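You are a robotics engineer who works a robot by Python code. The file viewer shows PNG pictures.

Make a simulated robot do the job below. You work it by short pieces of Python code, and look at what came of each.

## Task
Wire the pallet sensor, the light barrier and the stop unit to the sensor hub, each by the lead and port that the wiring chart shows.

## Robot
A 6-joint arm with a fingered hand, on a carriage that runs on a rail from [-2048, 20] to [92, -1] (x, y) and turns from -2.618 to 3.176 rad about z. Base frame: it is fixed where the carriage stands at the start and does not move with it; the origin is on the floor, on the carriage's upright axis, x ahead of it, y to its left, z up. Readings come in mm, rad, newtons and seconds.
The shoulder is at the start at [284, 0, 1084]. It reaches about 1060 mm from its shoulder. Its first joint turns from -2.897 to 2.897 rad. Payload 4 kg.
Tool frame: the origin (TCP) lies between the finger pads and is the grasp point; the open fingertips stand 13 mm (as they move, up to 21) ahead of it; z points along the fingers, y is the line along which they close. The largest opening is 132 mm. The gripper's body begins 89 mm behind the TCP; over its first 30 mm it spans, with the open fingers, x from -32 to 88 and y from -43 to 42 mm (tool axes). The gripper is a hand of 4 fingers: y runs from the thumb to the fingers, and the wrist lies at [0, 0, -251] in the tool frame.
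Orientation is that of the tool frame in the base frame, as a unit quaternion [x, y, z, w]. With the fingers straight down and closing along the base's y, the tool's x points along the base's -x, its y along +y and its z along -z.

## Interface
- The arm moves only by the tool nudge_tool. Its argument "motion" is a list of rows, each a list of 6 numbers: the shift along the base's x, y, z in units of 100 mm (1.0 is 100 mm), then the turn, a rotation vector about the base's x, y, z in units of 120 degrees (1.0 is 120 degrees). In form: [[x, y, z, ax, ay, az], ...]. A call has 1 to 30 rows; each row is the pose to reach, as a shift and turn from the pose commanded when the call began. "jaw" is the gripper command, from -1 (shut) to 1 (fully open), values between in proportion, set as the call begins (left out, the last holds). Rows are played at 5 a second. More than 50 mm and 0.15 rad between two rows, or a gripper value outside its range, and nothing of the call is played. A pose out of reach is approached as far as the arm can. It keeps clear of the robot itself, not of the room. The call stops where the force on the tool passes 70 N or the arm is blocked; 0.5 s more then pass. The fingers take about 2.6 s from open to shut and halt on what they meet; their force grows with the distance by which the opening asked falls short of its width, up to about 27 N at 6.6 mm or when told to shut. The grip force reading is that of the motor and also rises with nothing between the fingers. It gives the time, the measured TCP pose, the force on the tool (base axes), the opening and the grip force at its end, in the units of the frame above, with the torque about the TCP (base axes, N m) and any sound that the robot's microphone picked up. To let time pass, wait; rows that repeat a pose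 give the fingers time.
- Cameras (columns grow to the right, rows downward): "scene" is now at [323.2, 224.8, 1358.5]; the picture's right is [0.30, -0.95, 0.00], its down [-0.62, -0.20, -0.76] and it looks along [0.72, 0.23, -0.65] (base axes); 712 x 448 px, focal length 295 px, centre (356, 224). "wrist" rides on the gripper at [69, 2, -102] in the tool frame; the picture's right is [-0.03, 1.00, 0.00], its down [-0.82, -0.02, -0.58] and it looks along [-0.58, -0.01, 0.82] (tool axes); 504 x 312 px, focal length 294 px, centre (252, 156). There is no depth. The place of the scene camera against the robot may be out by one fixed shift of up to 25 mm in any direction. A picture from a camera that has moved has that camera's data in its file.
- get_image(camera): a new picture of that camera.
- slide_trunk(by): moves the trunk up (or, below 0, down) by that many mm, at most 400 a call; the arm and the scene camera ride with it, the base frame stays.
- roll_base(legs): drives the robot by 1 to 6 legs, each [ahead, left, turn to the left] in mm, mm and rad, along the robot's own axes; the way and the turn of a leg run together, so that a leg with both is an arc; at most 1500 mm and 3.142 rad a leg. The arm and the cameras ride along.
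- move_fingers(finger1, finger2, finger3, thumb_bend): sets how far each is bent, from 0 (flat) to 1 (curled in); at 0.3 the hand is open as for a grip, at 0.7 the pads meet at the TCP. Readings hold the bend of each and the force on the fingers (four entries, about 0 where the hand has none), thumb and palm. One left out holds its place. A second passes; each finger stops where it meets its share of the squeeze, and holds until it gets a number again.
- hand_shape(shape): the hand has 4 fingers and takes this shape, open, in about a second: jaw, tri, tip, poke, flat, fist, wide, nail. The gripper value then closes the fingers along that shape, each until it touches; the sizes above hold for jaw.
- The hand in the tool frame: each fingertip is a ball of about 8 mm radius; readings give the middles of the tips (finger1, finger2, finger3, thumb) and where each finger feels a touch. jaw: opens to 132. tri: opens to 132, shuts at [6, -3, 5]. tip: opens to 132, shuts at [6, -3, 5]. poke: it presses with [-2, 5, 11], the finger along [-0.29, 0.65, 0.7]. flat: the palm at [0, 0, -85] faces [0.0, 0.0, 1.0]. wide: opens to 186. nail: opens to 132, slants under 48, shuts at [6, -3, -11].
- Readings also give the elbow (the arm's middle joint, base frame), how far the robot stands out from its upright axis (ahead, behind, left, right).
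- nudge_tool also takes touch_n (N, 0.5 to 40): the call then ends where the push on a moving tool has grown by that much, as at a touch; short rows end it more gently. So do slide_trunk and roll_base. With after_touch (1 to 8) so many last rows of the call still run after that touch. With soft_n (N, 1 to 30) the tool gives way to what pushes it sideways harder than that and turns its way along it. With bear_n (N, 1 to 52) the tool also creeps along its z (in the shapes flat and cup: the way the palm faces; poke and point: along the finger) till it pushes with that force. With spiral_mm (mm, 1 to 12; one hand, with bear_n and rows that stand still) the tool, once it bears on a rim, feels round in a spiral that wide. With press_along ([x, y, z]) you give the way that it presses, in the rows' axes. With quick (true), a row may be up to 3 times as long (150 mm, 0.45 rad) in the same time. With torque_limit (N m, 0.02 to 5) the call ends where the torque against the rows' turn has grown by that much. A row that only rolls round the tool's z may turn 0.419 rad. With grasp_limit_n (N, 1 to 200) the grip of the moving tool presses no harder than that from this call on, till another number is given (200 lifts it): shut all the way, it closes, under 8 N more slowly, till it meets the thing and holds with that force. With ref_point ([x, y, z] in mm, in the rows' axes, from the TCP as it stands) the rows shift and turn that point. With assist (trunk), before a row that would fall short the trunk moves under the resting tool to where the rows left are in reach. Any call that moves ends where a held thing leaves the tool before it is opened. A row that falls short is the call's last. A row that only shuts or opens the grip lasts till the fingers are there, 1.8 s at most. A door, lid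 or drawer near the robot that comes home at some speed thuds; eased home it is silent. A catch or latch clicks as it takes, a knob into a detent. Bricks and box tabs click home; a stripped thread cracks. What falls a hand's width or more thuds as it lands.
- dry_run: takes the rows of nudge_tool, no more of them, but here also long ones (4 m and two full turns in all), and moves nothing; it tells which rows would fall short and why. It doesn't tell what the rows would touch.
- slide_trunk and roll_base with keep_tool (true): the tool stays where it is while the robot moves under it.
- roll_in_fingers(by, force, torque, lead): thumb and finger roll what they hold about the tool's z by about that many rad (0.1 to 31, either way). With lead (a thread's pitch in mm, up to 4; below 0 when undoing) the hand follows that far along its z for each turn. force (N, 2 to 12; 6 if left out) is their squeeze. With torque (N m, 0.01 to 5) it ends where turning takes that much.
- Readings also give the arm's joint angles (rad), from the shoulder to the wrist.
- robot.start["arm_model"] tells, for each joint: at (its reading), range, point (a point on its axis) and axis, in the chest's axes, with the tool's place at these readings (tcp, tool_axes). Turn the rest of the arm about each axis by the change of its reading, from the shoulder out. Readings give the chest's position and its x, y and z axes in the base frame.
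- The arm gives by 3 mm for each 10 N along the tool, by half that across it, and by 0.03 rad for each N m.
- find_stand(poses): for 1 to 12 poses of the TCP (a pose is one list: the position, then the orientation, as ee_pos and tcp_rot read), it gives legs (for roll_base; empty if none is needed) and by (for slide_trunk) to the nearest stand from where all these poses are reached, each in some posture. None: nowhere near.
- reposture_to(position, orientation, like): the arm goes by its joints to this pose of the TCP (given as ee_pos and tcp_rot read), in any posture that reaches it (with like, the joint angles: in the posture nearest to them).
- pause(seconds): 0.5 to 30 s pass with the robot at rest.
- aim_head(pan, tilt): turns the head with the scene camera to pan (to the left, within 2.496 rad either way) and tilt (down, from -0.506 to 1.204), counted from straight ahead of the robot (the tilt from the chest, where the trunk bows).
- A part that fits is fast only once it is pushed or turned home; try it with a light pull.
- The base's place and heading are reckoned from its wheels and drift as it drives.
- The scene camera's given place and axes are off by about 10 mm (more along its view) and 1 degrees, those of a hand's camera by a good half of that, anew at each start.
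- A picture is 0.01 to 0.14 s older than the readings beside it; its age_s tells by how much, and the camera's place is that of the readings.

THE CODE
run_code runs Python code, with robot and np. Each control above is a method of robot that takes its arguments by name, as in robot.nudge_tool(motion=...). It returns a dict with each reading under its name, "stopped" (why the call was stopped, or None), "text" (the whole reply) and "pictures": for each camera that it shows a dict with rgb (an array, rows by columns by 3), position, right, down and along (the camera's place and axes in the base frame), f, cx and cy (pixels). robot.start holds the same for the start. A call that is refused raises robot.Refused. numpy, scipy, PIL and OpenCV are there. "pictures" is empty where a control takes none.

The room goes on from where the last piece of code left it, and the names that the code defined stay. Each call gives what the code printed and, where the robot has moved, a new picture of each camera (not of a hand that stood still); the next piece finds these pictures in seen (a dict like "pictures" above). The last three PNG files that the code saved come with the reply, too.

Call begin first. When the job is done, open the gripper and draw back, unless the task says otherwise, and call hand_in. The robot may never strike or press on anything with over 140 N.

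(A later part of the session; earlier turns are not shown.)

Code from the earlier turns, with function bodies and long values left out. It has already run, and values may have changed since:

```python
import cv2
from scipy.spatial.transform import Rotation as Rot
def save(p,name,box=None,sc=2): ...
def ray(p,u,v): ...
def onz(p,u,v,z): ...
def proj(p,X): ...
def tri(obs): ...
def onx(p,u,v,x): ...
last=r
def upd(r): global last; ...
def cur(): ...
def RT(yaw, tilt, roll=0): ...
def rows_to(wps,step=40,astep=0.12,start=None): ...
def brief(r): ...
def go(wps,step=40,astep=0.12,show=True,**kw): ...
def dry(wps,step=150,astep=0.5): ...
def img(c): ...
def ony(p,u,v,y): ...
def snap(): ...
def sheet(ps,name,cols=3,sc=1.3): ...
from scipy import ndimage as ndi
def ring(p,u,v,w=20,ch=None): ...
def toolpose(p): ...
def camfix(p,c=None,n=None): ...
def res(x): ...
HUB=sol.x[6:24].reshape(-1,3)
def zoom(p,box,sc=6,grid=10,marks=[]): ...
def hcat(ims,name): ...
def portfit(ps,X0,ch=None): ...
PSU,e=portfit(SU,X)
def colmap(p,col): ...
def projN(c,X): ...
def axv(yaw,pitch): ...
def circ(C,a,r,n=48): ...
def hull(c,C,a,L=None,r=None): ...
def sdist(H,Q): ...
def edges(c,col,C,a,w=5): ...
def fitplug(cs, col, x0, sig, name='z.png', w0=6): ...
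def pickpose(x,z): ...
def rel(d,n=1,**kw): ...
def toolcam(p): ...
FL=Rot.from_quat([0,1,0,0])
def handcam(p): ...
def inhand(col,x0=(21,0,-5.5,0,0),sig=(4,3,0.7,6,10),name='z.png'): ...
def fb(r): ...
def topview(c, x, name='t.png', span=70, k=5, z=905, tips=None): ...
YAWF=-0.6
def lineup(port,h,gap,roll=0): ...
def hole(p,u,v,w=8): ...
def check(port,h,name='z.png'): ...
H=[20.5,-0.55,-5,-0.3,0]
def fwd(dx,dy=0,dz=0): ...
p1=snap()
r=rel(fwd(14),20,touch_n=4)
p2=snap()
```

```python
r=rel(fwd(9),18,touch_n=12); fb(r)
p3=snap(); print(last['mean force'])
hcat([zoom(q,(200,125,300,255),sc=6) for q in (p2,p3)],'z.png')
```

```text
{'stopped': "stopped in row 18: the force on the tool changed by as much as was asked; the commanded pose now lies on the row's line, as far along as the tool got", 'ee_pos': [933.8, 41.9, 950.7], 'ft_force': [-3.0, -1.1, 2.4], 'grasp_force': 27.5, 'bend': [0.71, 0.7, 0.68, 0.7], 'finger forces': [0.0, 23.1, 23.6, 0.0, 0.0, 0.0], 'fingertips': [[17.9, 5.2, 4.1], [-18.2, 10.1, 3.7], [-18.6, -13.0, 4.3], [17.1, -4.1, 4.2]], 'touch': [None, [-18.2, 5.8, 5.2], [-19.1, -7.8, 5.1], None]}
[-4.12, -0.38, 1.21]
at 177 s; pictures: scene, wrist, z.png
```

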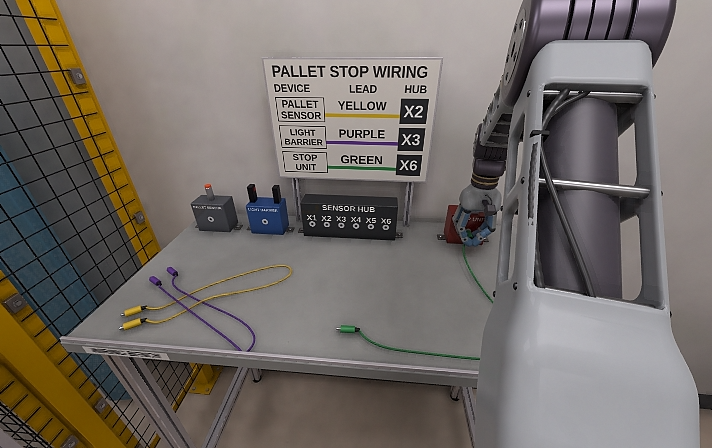

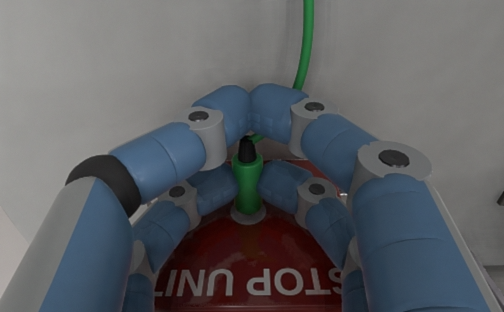

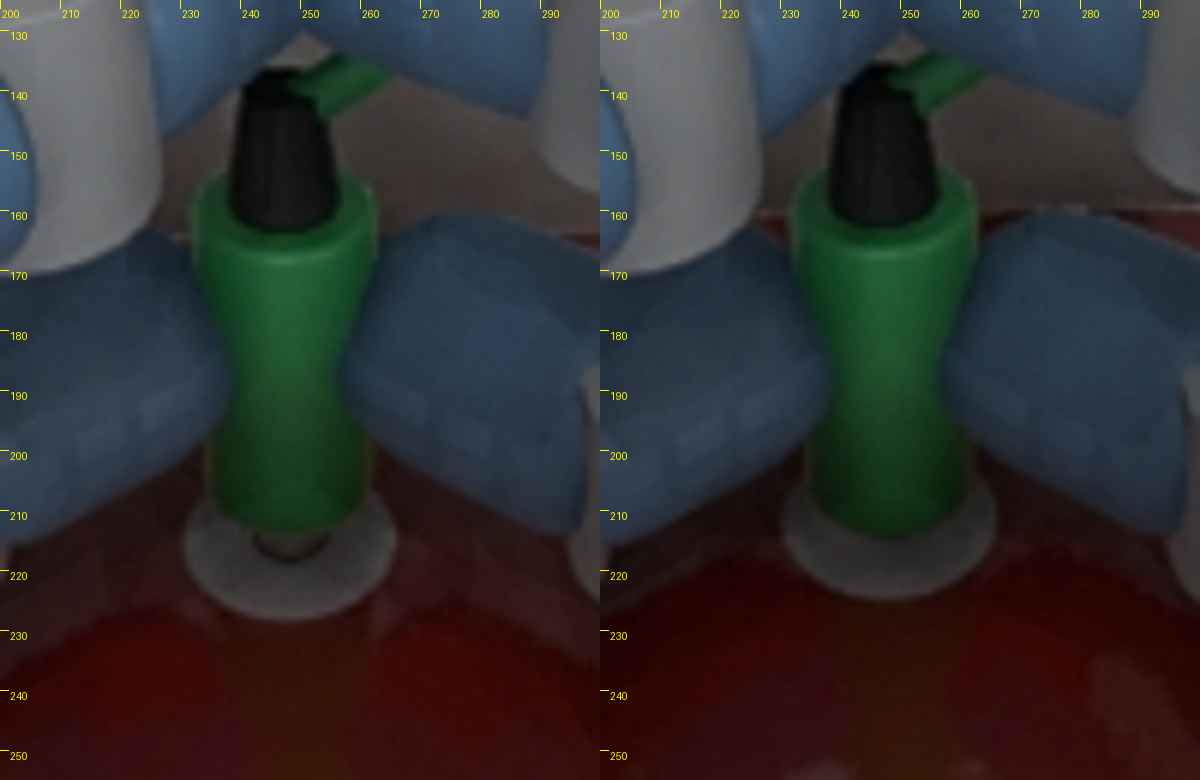

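```python
hc=handcam(p3)
print([np.round(proj(hc,[34.5+g_,-0.55,-5]),1).tolist() for g_ in (0,2,4,6,9)])
r=rel(fwd(0,-0.2,0.5),1); fb(r)
r=rel(fwd(9),18,touch_n=18); fb(r)
p4=snap(); print(last['mean force'])
hcat([zoom(q,(200,125,300,255),sc=6) for q in (p3,p4)],'z.png')
```

```text
[[248.9, 204.7], [249.0, 207.5], [249.1, 210.3], [249.2, 213.1], [249.3, 217.1]]
{'stopped': None, 'ee_pos': [933.8, 41.8, 950.8], 'ft_force': [-4.3, 0.6, 0.5], 'grasp_force': 27.1, 'bend': [0.71, 0.69, 0.68, 0.7], 'finger forces': [0.1, 22.9, 23.3, 0.0, 0.1, 0.1], 'fingertips': [[17.9, 5.2, 4.1], [-18.2, 10.1, 3.7], [-18.6, -13.0, 4.3], [17.1, -4.1, 4.2]], 'touch': [None, [-18.4, 5.0, 4.9], [-19.2, -7.9, 4.7], None]}
{'stopped': None, 'ee_pos': [938.6, 41.6, 951.7], 'ft_force': [-15.8, 1.9, 2.9], 'grasp_force': 26.6, 'bend': [0.71, 0.69, 0.68, 0.7], 'finger forces': [0.0, 24.6, 23.2, 0.0, 0.1, 0.0], 'fingertips': [[17.9, 5.2, 4.1], [-18.2, 10.1, 3.7], [-18.1, -11.5, 4.3], [17.1, -4.1, 4.2]], 'touch': [None, [-18.4, 5.8, 5.0], [-18.1, -7.7, 4.7], None]}
[-16.71, 1.59, 3.14]
at 182 s; pictures: scene, wrist, z.png
```

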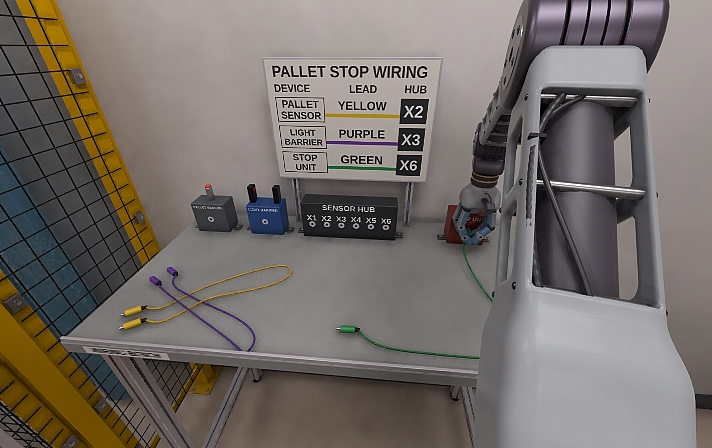

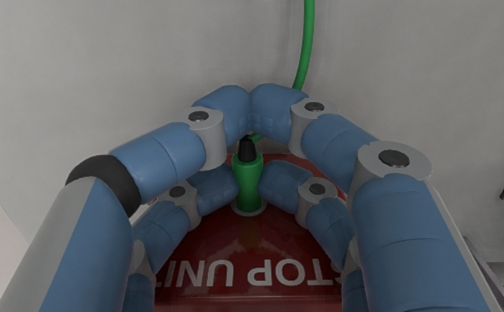

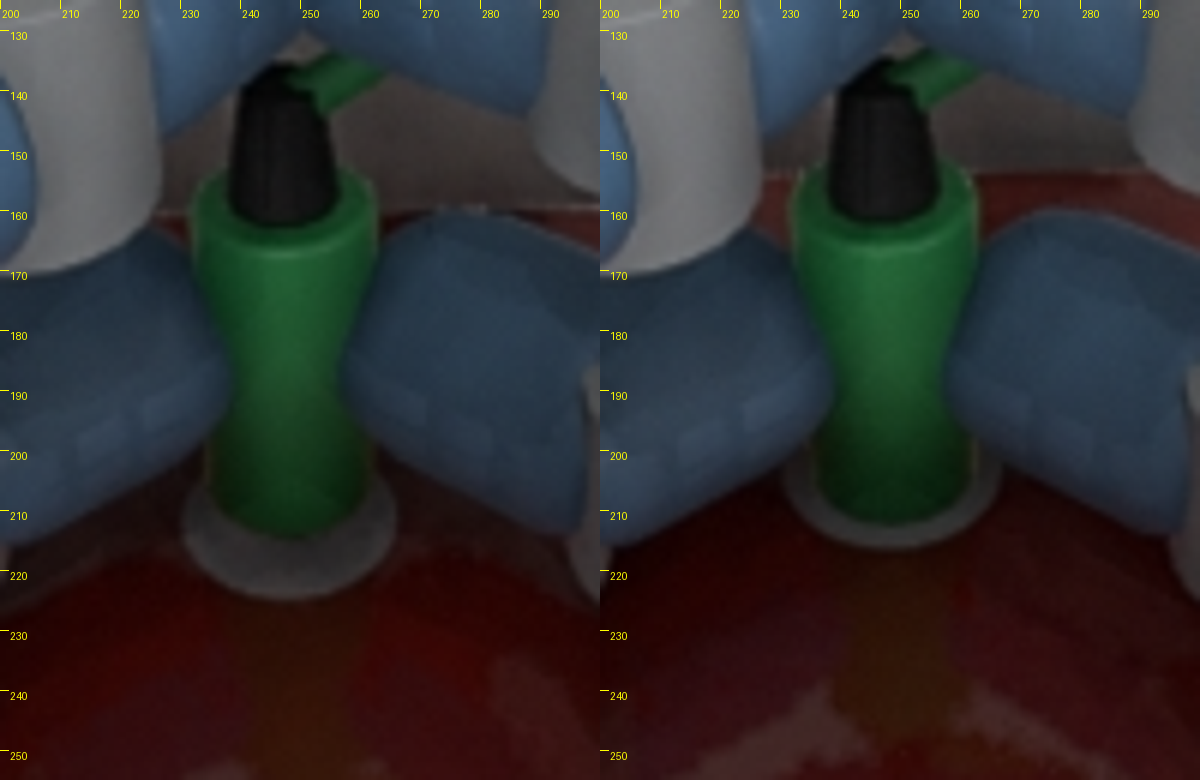

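```python
print([k for k in r if k not in robot.start])
def fb(r):
    print({k:r.get(k) for k in ['stopped','ee_pos','ft_force','mean force','grasp_force','finger forces'] if k in r})
    for k in r:
        if k not in robot.start and k not in ('mean force','touch') and not k.startswith('joints allow'): print('   >',k,r[k])
    for l in r['text'].split('\n'):
        if l.split(':')[0] not in r and not l.startswith('joints allow') and not l.startswith('stopped'): print('   >',l)
r=rel(fwd(2.5),5); fb(r)
p5=snap(); print(last['mean force'])
r=rel(fwd(-8),8); fb(r)
p6=snap(); print(last['mean force'])
r=rel(fwd(-2.5),5,touch_n=5); fb(r)
p7=snap(); print(last['mean force'])
hcat([zoom(q,(215,125,285,235),sc=7) for q in (p4,p5,p6,p7)],'z.png')
```

```text
['touch', "joints allow a turn about the tool's z of", 'heard']
{'stopped': None, 'ee_pos': [939.8, 41.8, 950.8], 'ft_force': [-24.1, -0.8, 5.5], 'grasp_force': 26.8, 'finger forces': [0.1, 24.3, 25.2, 0.0, 0.0, 0.0]}
[-22.91, -0.11, 4.76]
{'stopped': None, 'ee_pos': [937.9, 41.9, 951.3], 'ft_force': [-4.8, -1.1, 3.1], 'grasp_force': 27.6, 'finger forces': [0.0, 24.0, 24.2, 0.1, 0.1, 0.0]}
[-4.76, -0.07, 2.84]
{'stopped': "stopped in row 5: the force on the tool changed by as much as was asked; the commanded pose now lies on the row's line, as far along as the tool got", 'ee_pos': [937.4, 41.8, 951.7], 'ft_force': [2.2, 0.0, 0.3], 'grasp_force': 27.0, 'finger forces': [0.1, 23.0, 23.0, 0.1, 0.1, 0.1]}
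   > stopped in row 5 the force on the tool changed by as much as was asked; the commanded pose now lies on the row's line, as far along as the tool got
[2.12, -0.01, -0.4]
at 188 s; pictures: scene, wrist, z.png
```

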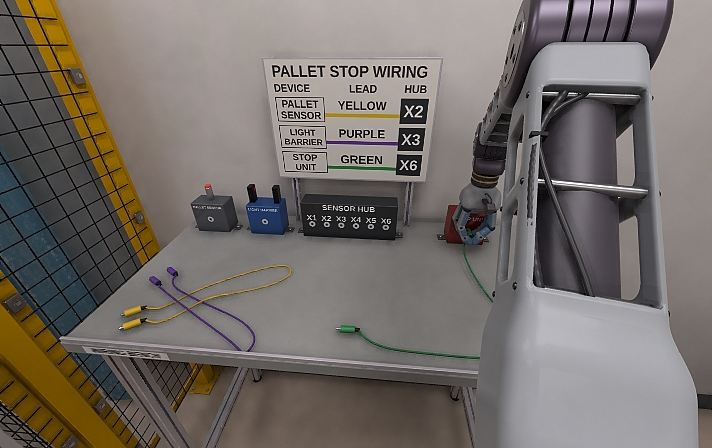

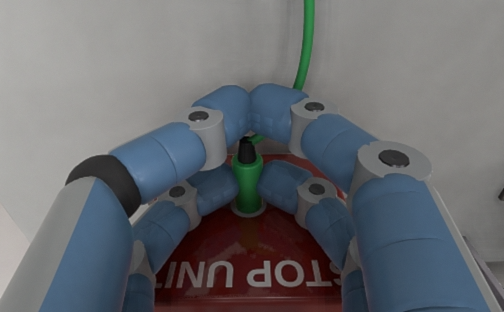

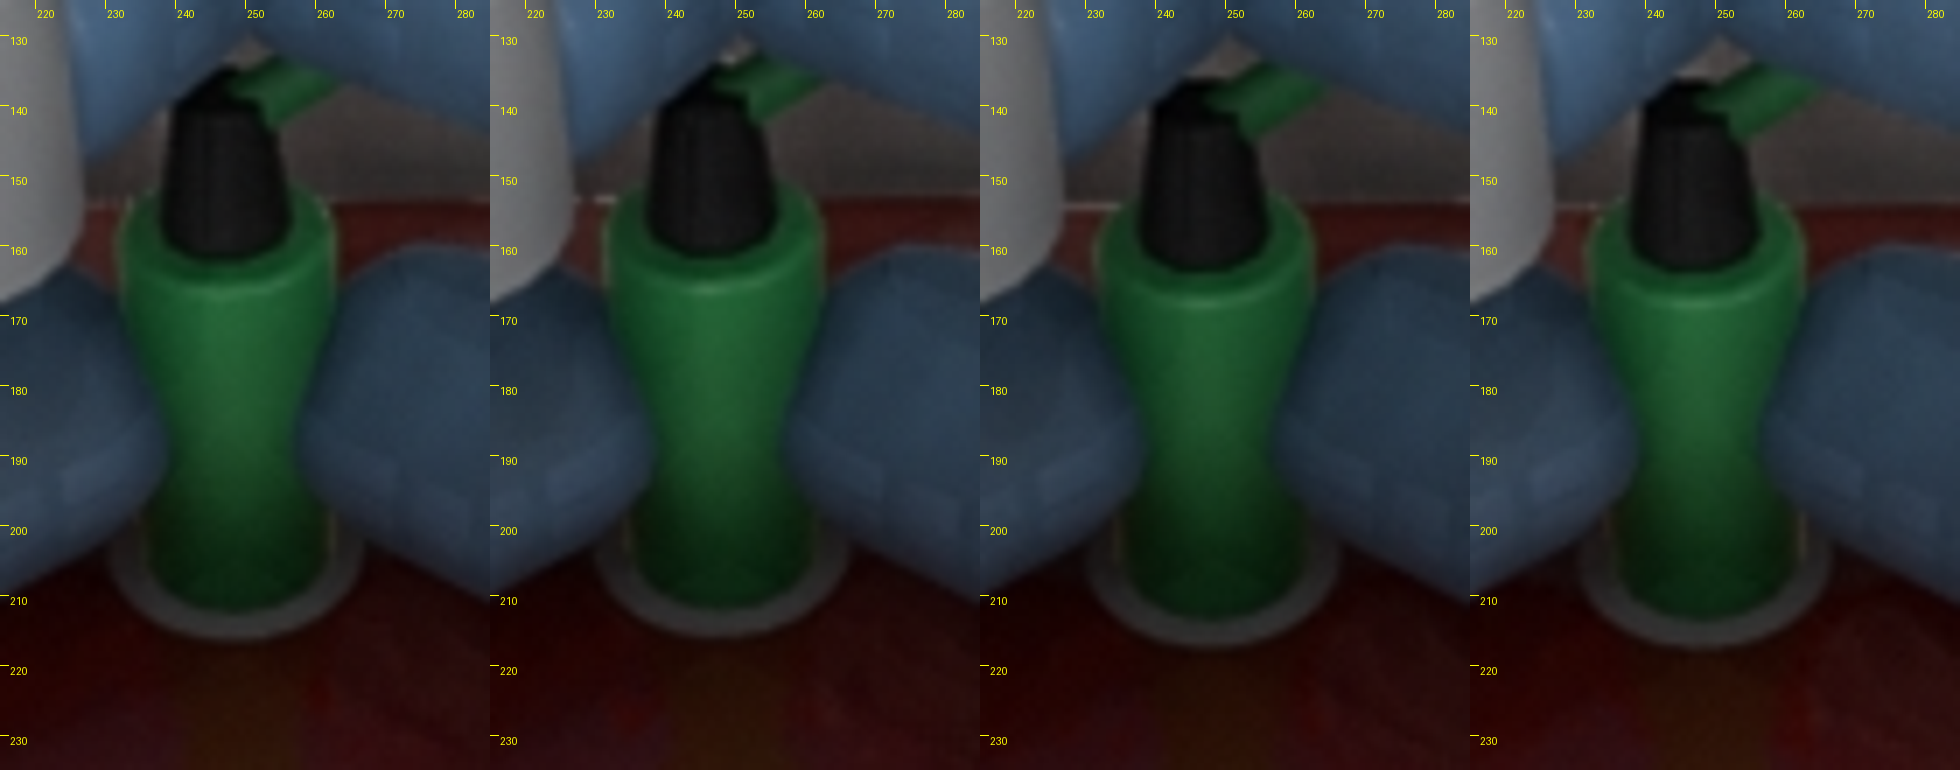

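```python
r=rel(fwd(0.8),1)
r=rel([0,0,0],4,jaw=-0.66); fb(r); print(r['fingertips'])
r=rel(fwd(-6,0,25),5,touch_n=6); fb(r)
r=rel(fwd(-25,0,20),2,jaw=0.5); fb(r)
r=go([((905,55,985),RT(-45,5))],show=False); p=snap()
c=camfix(p)
xx=fitplug([c],'g',list(PSU-axv(YAWF,0)*14)+[YAWF,0],[3,3,0.5,3,3])
print(PSU-xx[:3])
```

```text
{'stopped': None, 'ee_pos': [937.3, 41.7, 950.8], 'ft_force': [-0.3, -2.2, -0.8], 'mean force': [0.29, -0.47, 0.77], 'grasp_force': 0.0, 'finger forces': [0.0, 0.0, 0.0, 0.1, 0.0, 0.0]}
[[17.8, 19.7, 4.4], [-17.6, 18.6, 6.2], [-18.1, -19.2, 5.9], [17.9, -19.4, 5.2]]
{'stopped': None, 'ee_pos': [931.4, 41.5, 977.6], 'ft_force': [0.0, -0.1, 0.6], 'grasp_force': 0.1, 'finger forces': [0.1, 0.0, 0.0, 0.1, 0.0, 0.0]}
{'stopped': None, 'ee_pos': [906.1, 43.6, 997.0], 'ft_force': [-0.4, 0.9, -0.4], 'grasp_force': 0.2, 'finger forces': [0.0, 0.0, 0.0, 0.0, 0.1, 0.0]}
plug [957.17, 41.01, 947.11, -0.64, 1.61] sd [0.64, 0.41, 0.76, 1.01, 1.8] n [72] rms px 0.27
[15.5 -0.2 -0.8]
at 195 s; pictures: scene, wrist, z.png
```

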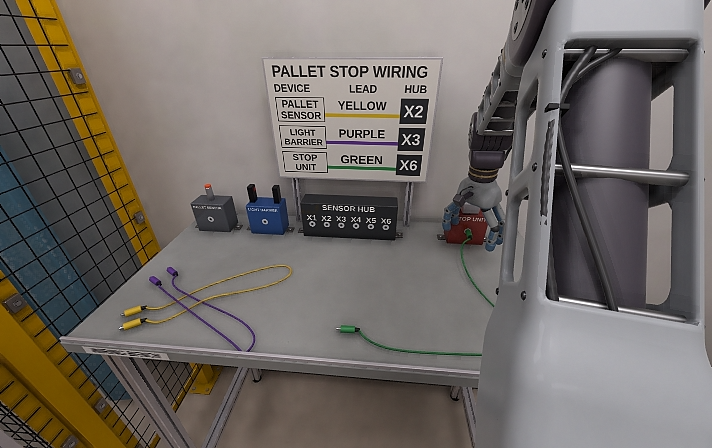

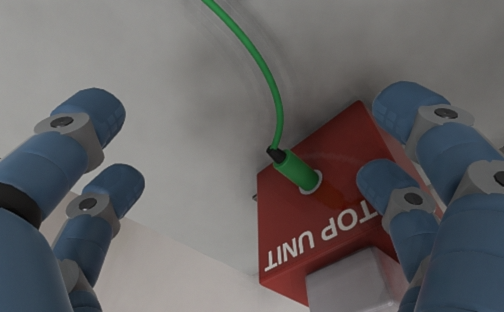

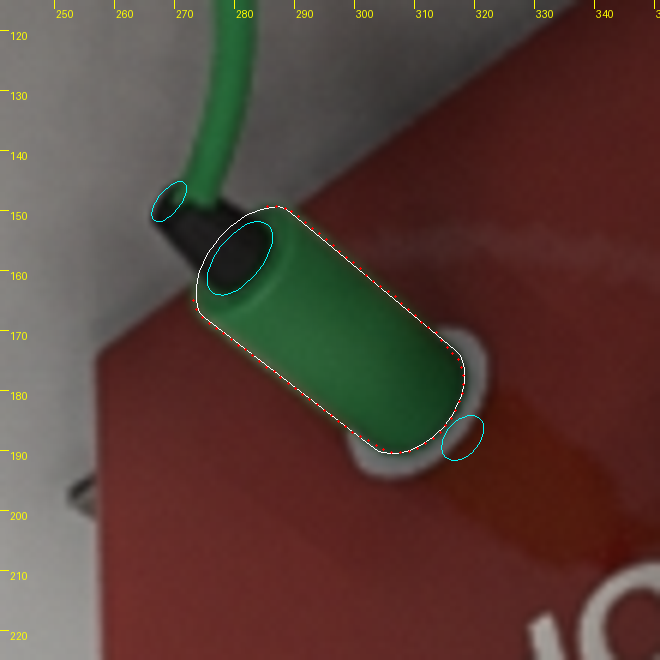

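```python
r=go([((860,100,1010),RT(-10,0)),((660,310,1000),RT(90,0))],step=30,astep=0.1,show=False); fb(r)
upd(robot.move_fingers(finger1=0.3,thumb_bend=0.3,finger2=0.55,finger3=0.55))
p=snap(); c=camfix(p)
def findplug(c,col,near,z=909):
    cm=colmap(c,col); m=cm>{'g':18,'y':45,'p':18}[col]
    dist=np.linalg.norm(np.array(near)-c['position']); rad=max(2,int(round(4.0*c['f']/dist)))
    m=cv2.morphologyEx(m.astype(np.uint8),cv2.MORPH_OPEN,cv2.getStructuringElement(cv2.MORPH_ELLIPSE,(2*rad+1,2*rad+1)))
    L,n=ndi.label(m); out=[]
    for l in range(1,n+1):
        yy,xx=np.nonzero(L==l); X=np.array([onz(c,u+.5,v+.5,z) for u,v in zip(xx,yy)])
        w,V=np.linalg.eigh(np.cov(X[:,:2].T)); out.append((X.mean(0),np.degrees(np.arctan2(V[1,1],V[0,1]))%180,len(xx)))
    return out
print(findplug(c,'g',(650,340,909)))
```

```text
{'stopped': None, 'ee_pos': [659.3, 311.3, 999.5], 'ft_force': [1.0, -0.1, 0.5], 'grasp_force': 0.0, 'finger forces': [0.0, 0.0, 0.0, 0.0, 0.0, 0.0]}
[(array([648.6, 341.4, 909. ]), np.float64(91.93721622826983), 683)]
at 202 s; pictures: scene, wrist
```

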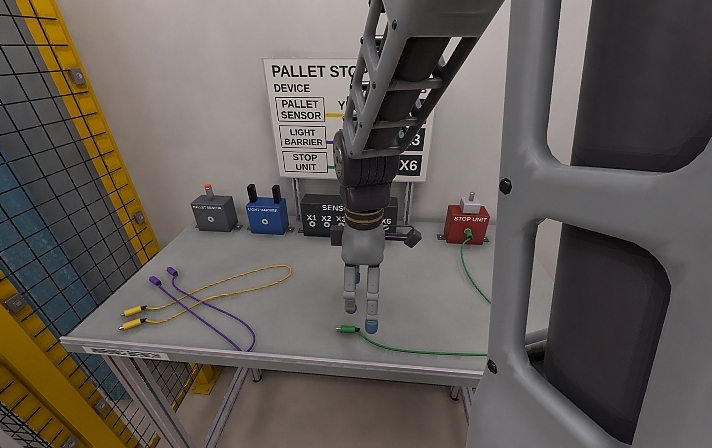

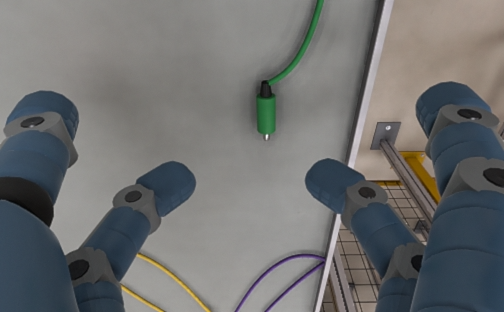

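```python
def hover(col,x0,z=945):
    r=go([pickpose(x0,z)],step=20,astep=0.1,show=False); 
    if r['stopped']: fb(r)
    p=snap(); c=camfix(p)
    x=fitplug([c],col,[x0[0],x0[1],908.7,x0[3],0],[5,5,0.3,10,0.1],name='z.png')
    topview(c,x,tips=[(18,18),(18,-18),(-18,8),(-18,-8)]); print(r['joint angles'])
    return x
x=fitplug([c],'g',[648.6,341.4,909,92,0],[5,5,0.3,10,0.1],name=None)
x=hover('g',x)
```

```text
plug [648.73, 339.89, 908.9, 91.18, 0.0] sd [0.07, 0.24, 0.32, 0.51, 0.1] n [62] rms px 0.25
plug [649.33, 340.27, 908.82, 91.14, 0.01] sd [0.05, 0.28, 0.31, 0.34, 0.1] n [77] rms px 0.27
[0.284, 0.223, 0.0, 2.335, -0.002, 0.59, -2.773]
at 204 s; pictures: scene, wrist, z.png, t.png
```

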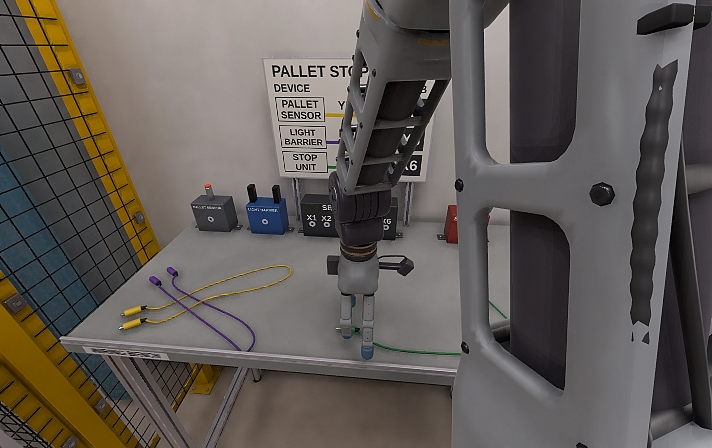

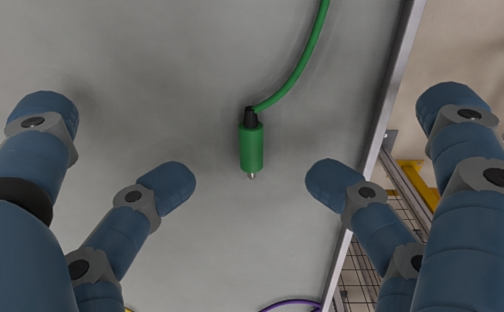

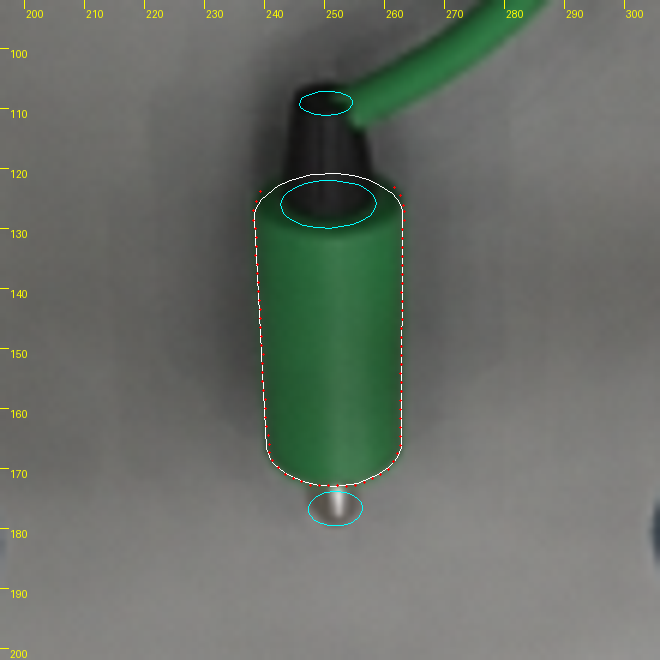

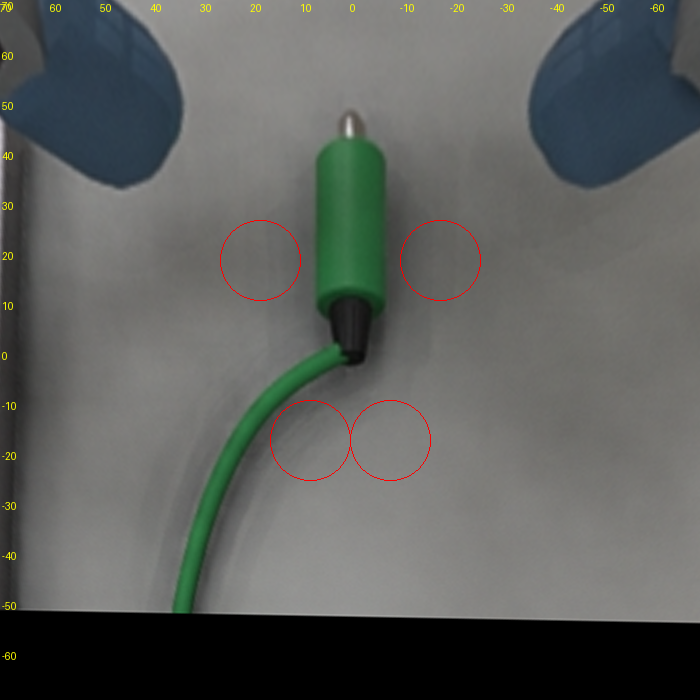

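```python
def land(col,x,f1=0.7,th=0.7,f2=0.645,f3=0.645):
    upd(robot.move_fingers(finger1=f1,thumb_bend=th,finger2=f2,finger3=f3)); r=upd(robot.pause(seconds=2)); print(r['fingertips'])
    r=go([pickpose(x,930)],step=12,show=False)
    r=rel([0,0,-20],14,touch_n=2.5); fb(r)
    h,p=inhand(col,sig=(4,3,3,6,0.1),name='a.png'); return r,h
def grip(col):
    r=rel([0,0,0],5,bear_n=5); fb(r); print(r.get('touch'))
    r=rel([0,0,0],10,bear_n=5,jaw=-1); fb(r); print(r['fingertips'],r.get('touch'))
    h,p=inhand(col,sig=(4,3,0.1,6,0.1),x0=(20.5,0,-5,0,0),name='a.png')
    r=rel([0,0,8],5); fb(r)
    h2,p2=inhand(col,sig=(4,3,0.1,6,0.1),x0=(20.5,0,-5,0,0))
    return h2
r,h=land('g',x)
if r['ee_pos'][2]<916 and abs(h[1])<2: H=grip('g')
```

```text
[[17.3, 8.4, 4.7], [-17.8, 18.3, 5.1], [-17.9, -18.5, 4.8], [18.0, -7.5, 5.4]]
{'stopped': "stopped in row 13: the force on the tool changed by as much as was asked; the commanded pose now lies on the row's line, as far along as the tool got", 'ee_pos': [648.1, 320.4, 915.3], 'ft_force': [0.1, -0.3, 0.7], 'grasp_force': 0.5, 'finger forces': [0.0, 0.0, 0.4, 0.1, 0.1, 0.0]}
   > stopped in row 13 the force on the tool changed by as much as was asked; the commanded pose now lies on the row's line, as far along as the tool got
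plug [18.34, 0.44, -4.52, 2.0, 0.02] sd [0.46, 0.04, 0.45, 0.25, 0.1] n [92] rms px 0.33
{'stopped': None, 'ee_pos': [648.3, 320.4, 915.0], 'ft_force': [0.1, -0.3, 5.4], 'mean force': [-0.17, -0.18, 4.28], 'grasp_force': 2.8, 'finger forces': [0.8, 2.8, 1.3, 0.0, 0.3, 0.0]}
[[17.5, 6.1, 14.1], [-19.9, 17.2, 14.1], [-18.4, -17.3, 13.5], None]
{'stopped': None, 'ee_pos': [648.5, 320.5, 914.8], 'ft_force': [0.0, 0.0, 6.6], 'mean force': [-0.57, 0.06, 4.89], 'grasp_force': 27.0, 'finger forces': [0.1, 22.7, 23.4, 0.1, 0.1, 0.0]}
[[18.4, 5.1, 5.2], [-18.4, 11.1, 3.9], [-18.0, -11.3, 4.0], [17.4, -3.6, 4.7]] [None, [-18.9, 6.8, 5.5], [-17.9, -5.9, 5.3], None]
plug [19.51, 0.82, -4.92, 0.98, 0.03] sd [0.2, 0.06, 0.15, 0.34, 0.11] n [48] rms px 0.53
{'stopped': None, 'ee_pos': [649.1, 321.0, 920.5], 'ft_force': [0.3, 0.0, -0.3], 'grasp_force': 27.0, 'finger forces': [0.0, 21.5, 22.4, 0.0, 0.1, 0.1]}
plug [19.19, 0.83, -4.91, 1.05, 0.03] sd [0.2, 0.07, 0.15, 0.34, 0.11] n [47] rms px 0.59
at 217 s; pictures: scene, wrist, a.png, z.png
```

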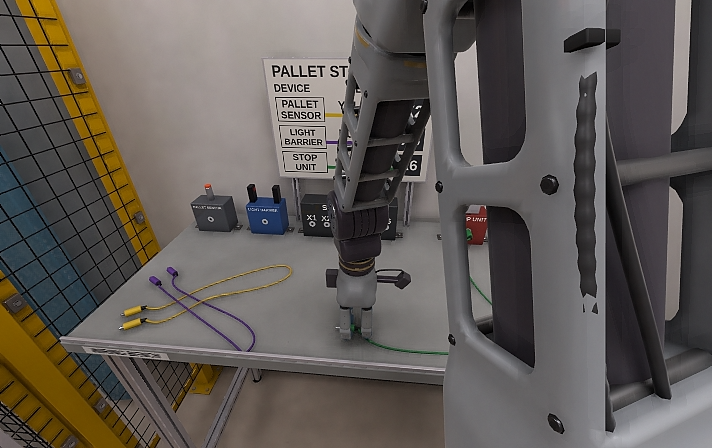

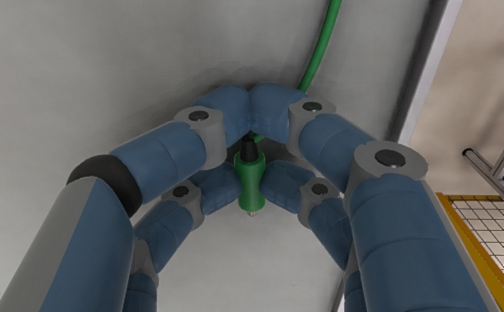

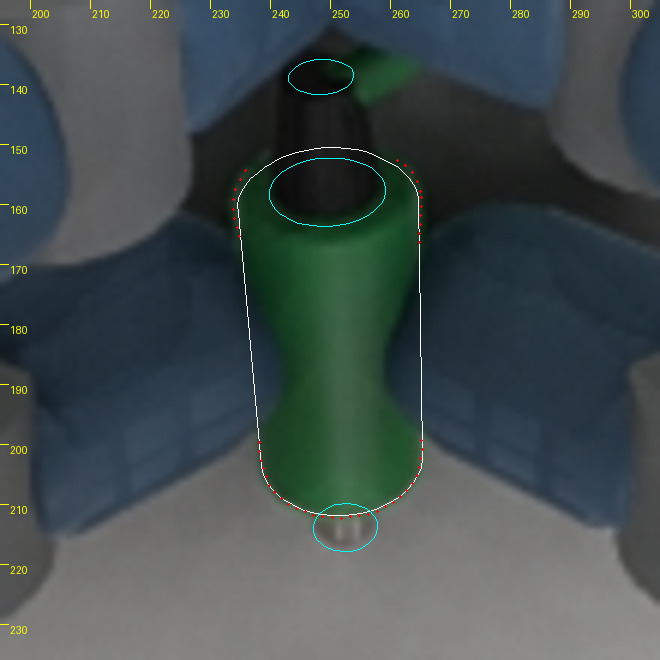

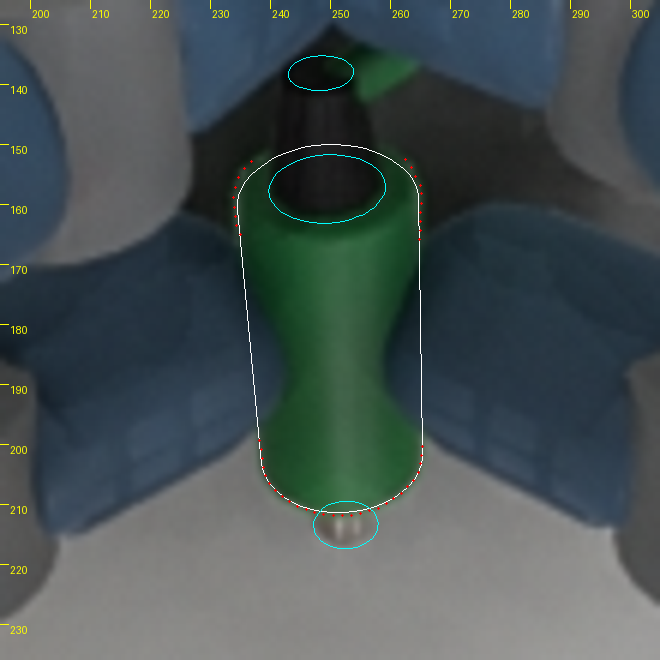

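```python
HP={k:np.array([975.5+0.0105*(HUB[k-1,1]-371),HUB[k-1,1],946.5]) for k in range(1,7)}
r=rel([0,0,50],5)
r=go([((770,280,985),RT(40,0)),((880,266,960),RT(YAWF,0))],step=20,astep=0.08,show=False); fb(r)
H,p=inhand('g',sig=(4,3,0.1,6,0.1),x0=(20,0,-5,0,0),name='a.png')
r=go([lineup(HP[6],H,18)],step=10,show=False)
d=check(HP[6],H)
```

```text
{'stopped': None, 'ee_pos': [881.0, 266.5, 959.9], 'ft_force': [0.5, -0.3, 0.0], 'grasp_force': 27.3, 'finger forces': [0.0, 21.3, 22.0, 0.0, 0.1, 0.0]}
plug [19.24, 0.76, -4.98, 0.92, 0.02] sd [0.15, 0.06, 0.1, 0.3, 0.1] n [50] rms px 0.33
pred 254.4 237.0 seen 254.2 237.3 area 86 port [974.4 266.  946.7] tip [957.1 265.6 946.7] tip->port [17.3  0.6  0.1] euler [-0.2 -0.1 -0.6]
at 226 s; pictures: scene, wrist, a.png, z.png
```

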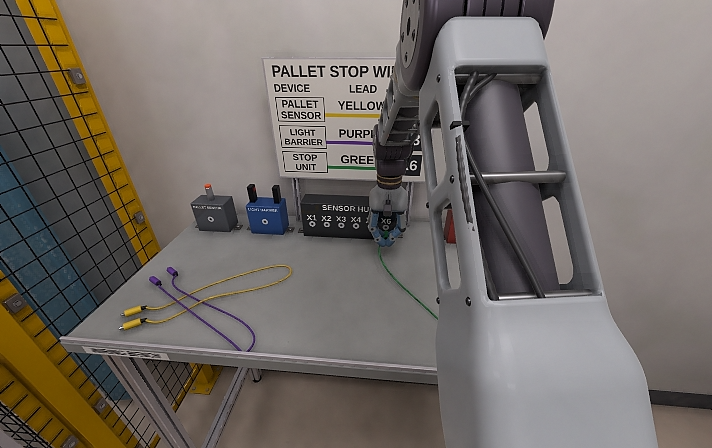

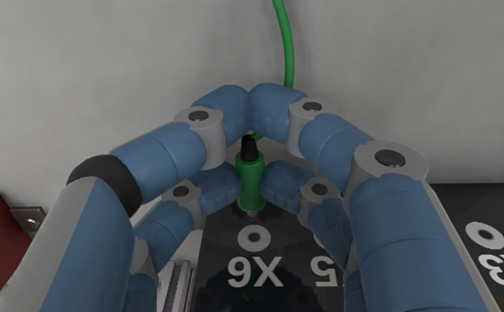

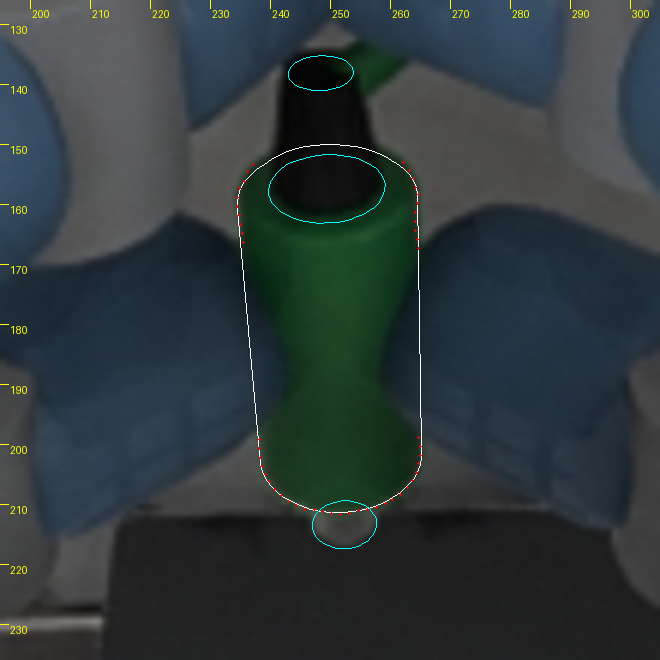

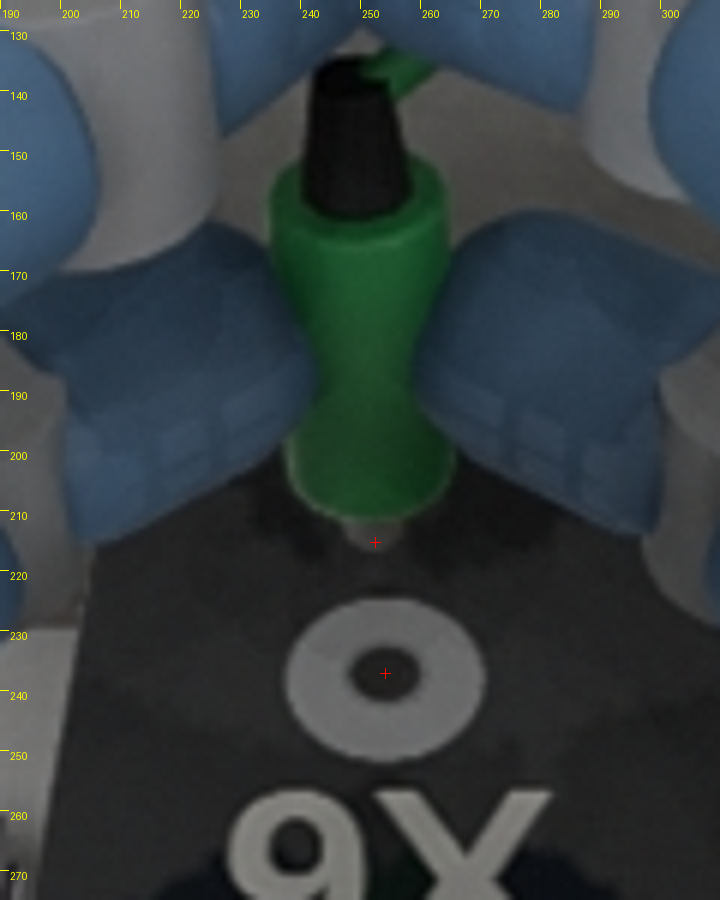

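```python
def approach(d,roll=0):
    r=rel(fwd(d[0]-4.5,d[1],d[2]),4,touch_n=4); fb(r)
    p1=snap()
    r=rel(fwd(10),16,touch_n=4); fb(r)
    p2=snap(); print(last['mean force'])
    hcat([zoom(q,(200,125,300,255),sc=6) for q in (p1,p2)],'z.png'); return p2
p2=approach(d)
```

```text
{'stopped': None, 'ee_pos': [926.3, 265.4, 952.8], 'ft_force': [0.5, 0.2, 0.0], 'grasp_force': 27.1, 'finger forces': [0.0, 21.3, 22.0, 0.1, 0.0, 0.1]}
{'stopped': "stopped in row 14: the force on the tool changed by as much as was asked; the commanded pose now lies on the row's line, as far along as the tool got", 'ee_pos': [933.7, 265.5, 953.0], 'ft_force': [-1.7, -0.6, 0.9], 'grasp_force': 27.1, 'finger forces': [0.0, 21.3, 22.3, 0.0, 0.1, 0.0]}
   > stopped in row 14 the force on the tool changed by as much as was asked; the commanded pose now lies on the row's line, as far along as the tool got
[-1.43, 0.16, 0.12]
at 231 s; pictures: scene, wrist, z.png
```

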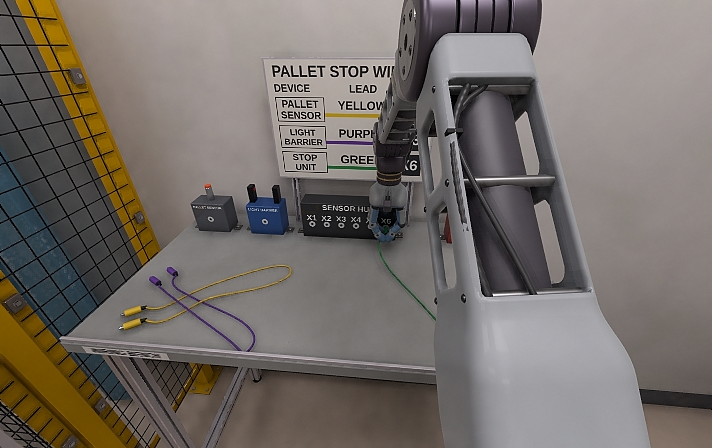

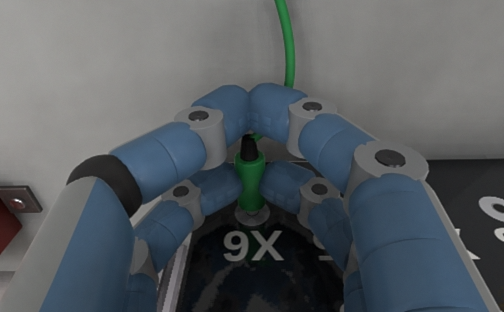

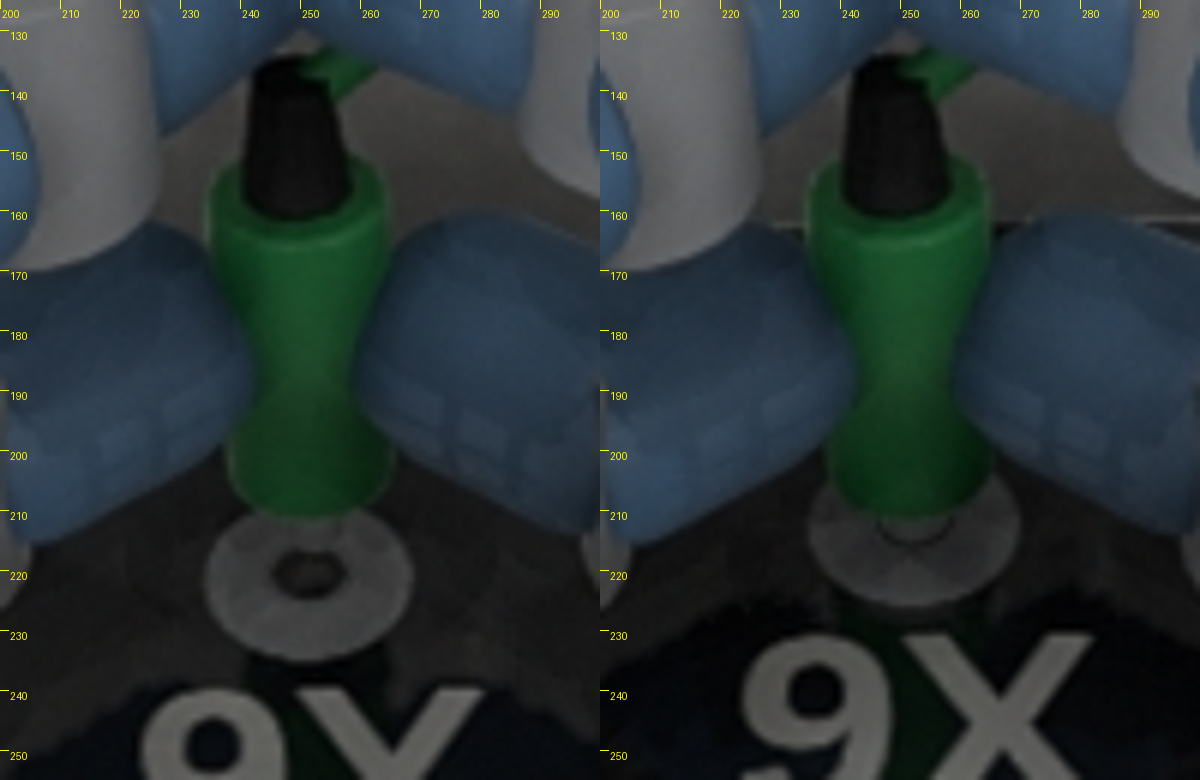

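```python
def push(dx=14,tn=20):
    r=rel(fwd(dx),int(dx*2),touch_n=tn); fb(r)
    p=snap(); print(last['mean force'],last.get('heard')); return p
p3=push()
hcat([zoom(q,(200,125,300,255),sc=6) for q in (p2,p3)],'z.png')
```

```text
{'stopped': None, 'ee_pos': [942.6, 266.2, 952.4], 'ft_force': [-18.1, -0.2, 4.8], 'grasp_force': 27.5, 'finger forces': [0.0, 23.2, 23.7, 0.1, 0.0, 0.0]}
   > heard snap
[-18.32, 0.35, 4.69] None
at 238 s; pictures: scene, wrist, z.png
```

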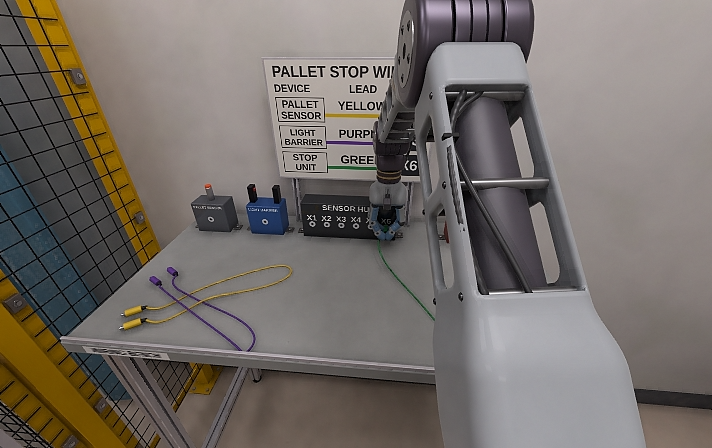

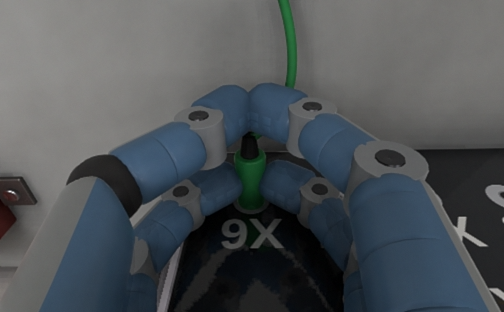

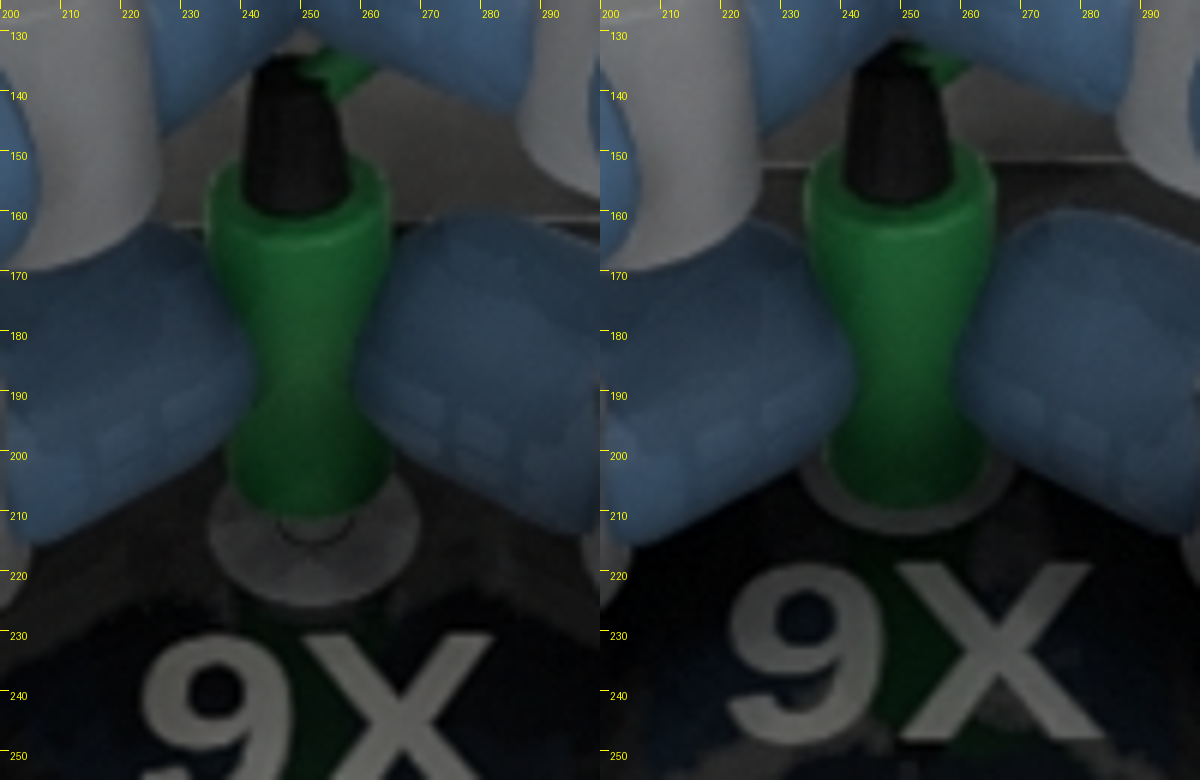

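```python
def mf():
    return np.array(upd(robot.pause(seconds=0.8))['mean force'])
def pulltest():
    f=mf(); r=rel(fwd(f[0]/2.7),6); f=mf(); print('unloaded',f,r.get('heard'))
    r=rel(fwd(-(4-f[0])/2.7),3); f=mf(); print('pull',f,r['ee_pos'],r.get('heard'))
    p=snap()
    r=rel(fwd(f[0]/2.7),2); f=mf(); print('rest',f,r.get('heard')); return p
def release(jaw=-0.66,up=None):
    r=rel([0,0,0],4,jaw=jaw); fb(r); print(r['fingertips'])
    r=rel(fwd(-6,0,25) if up is None else up,5,touch_n=6); fb(r)
    r=rel(fwd(-25,0,25),3,touch_n=6); fb(r)
p4=pulltest()
release()
p5=snap()
hcat([zoom(p4,(200,125,300,255),sc=6),zoom(p5,(200,125,300,255),sc=6)],'z.png')
r=go([((850,400,1050),RT(20,0)),((700,640,1080),RT(60,0))],step=30,show=False,jaw=1); fb(r)
Y2=snap(); save(Y2,'a.png',sc=3)
```

```text
unloaded [-0.9  1.   1.7] None
pull [3.7 0.7 0.3] [940.3, 264.8, 951.9] None
rest [1.6 0.4 0.3] None
{'stopped': None, 'ee_pos': [940.3, 264.7, 952.0], 'ft_force': [-0.3, 0.1, -0.1], 'mean force': [0.35, 0.03, 0.08], 'grasp_force': 0.1, 'finger forces': [0.0, 0.0, 0.0, 0.0, 0.0, 0.0]}
[[18.3, 19.3, 5.1], [-17.4, 20.0, 5.9], [-17.8, -19.2, 6.0], [18.0, -19.1, 4.9]]
{'stopped': None, 'ee_pos': [935.3, 265.0, 975.9], 'ft_force': [0.8, -0.7, 0.5], 'grasp_force': 0.2, 'finger forces': [0.0, 0.1, 0.0, 0.0, 0.0, 0.1]}
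{'stopped': None, 'ee_pos': [909.5, 265.4, 1001.4], 'ft_force': [0.3, 0.2, 0.2], 'grasp_force': 0.0, 'finger forces': [0.0, 0.1, 0.0, 0.0, 0.0, 0.0]}
{'stopped': None, 'ee_pos': [700.3, 640.4, 1080.7], 'ft_force': [1.0, -0.6, -0.1], 'grasp_force': 0.1, 'finger forces': [0.0, 0.0, 0.1, 0.1, 0.0, 0.1]}
at 254 s; pictures: scene, wrist, z.png, a.png
```

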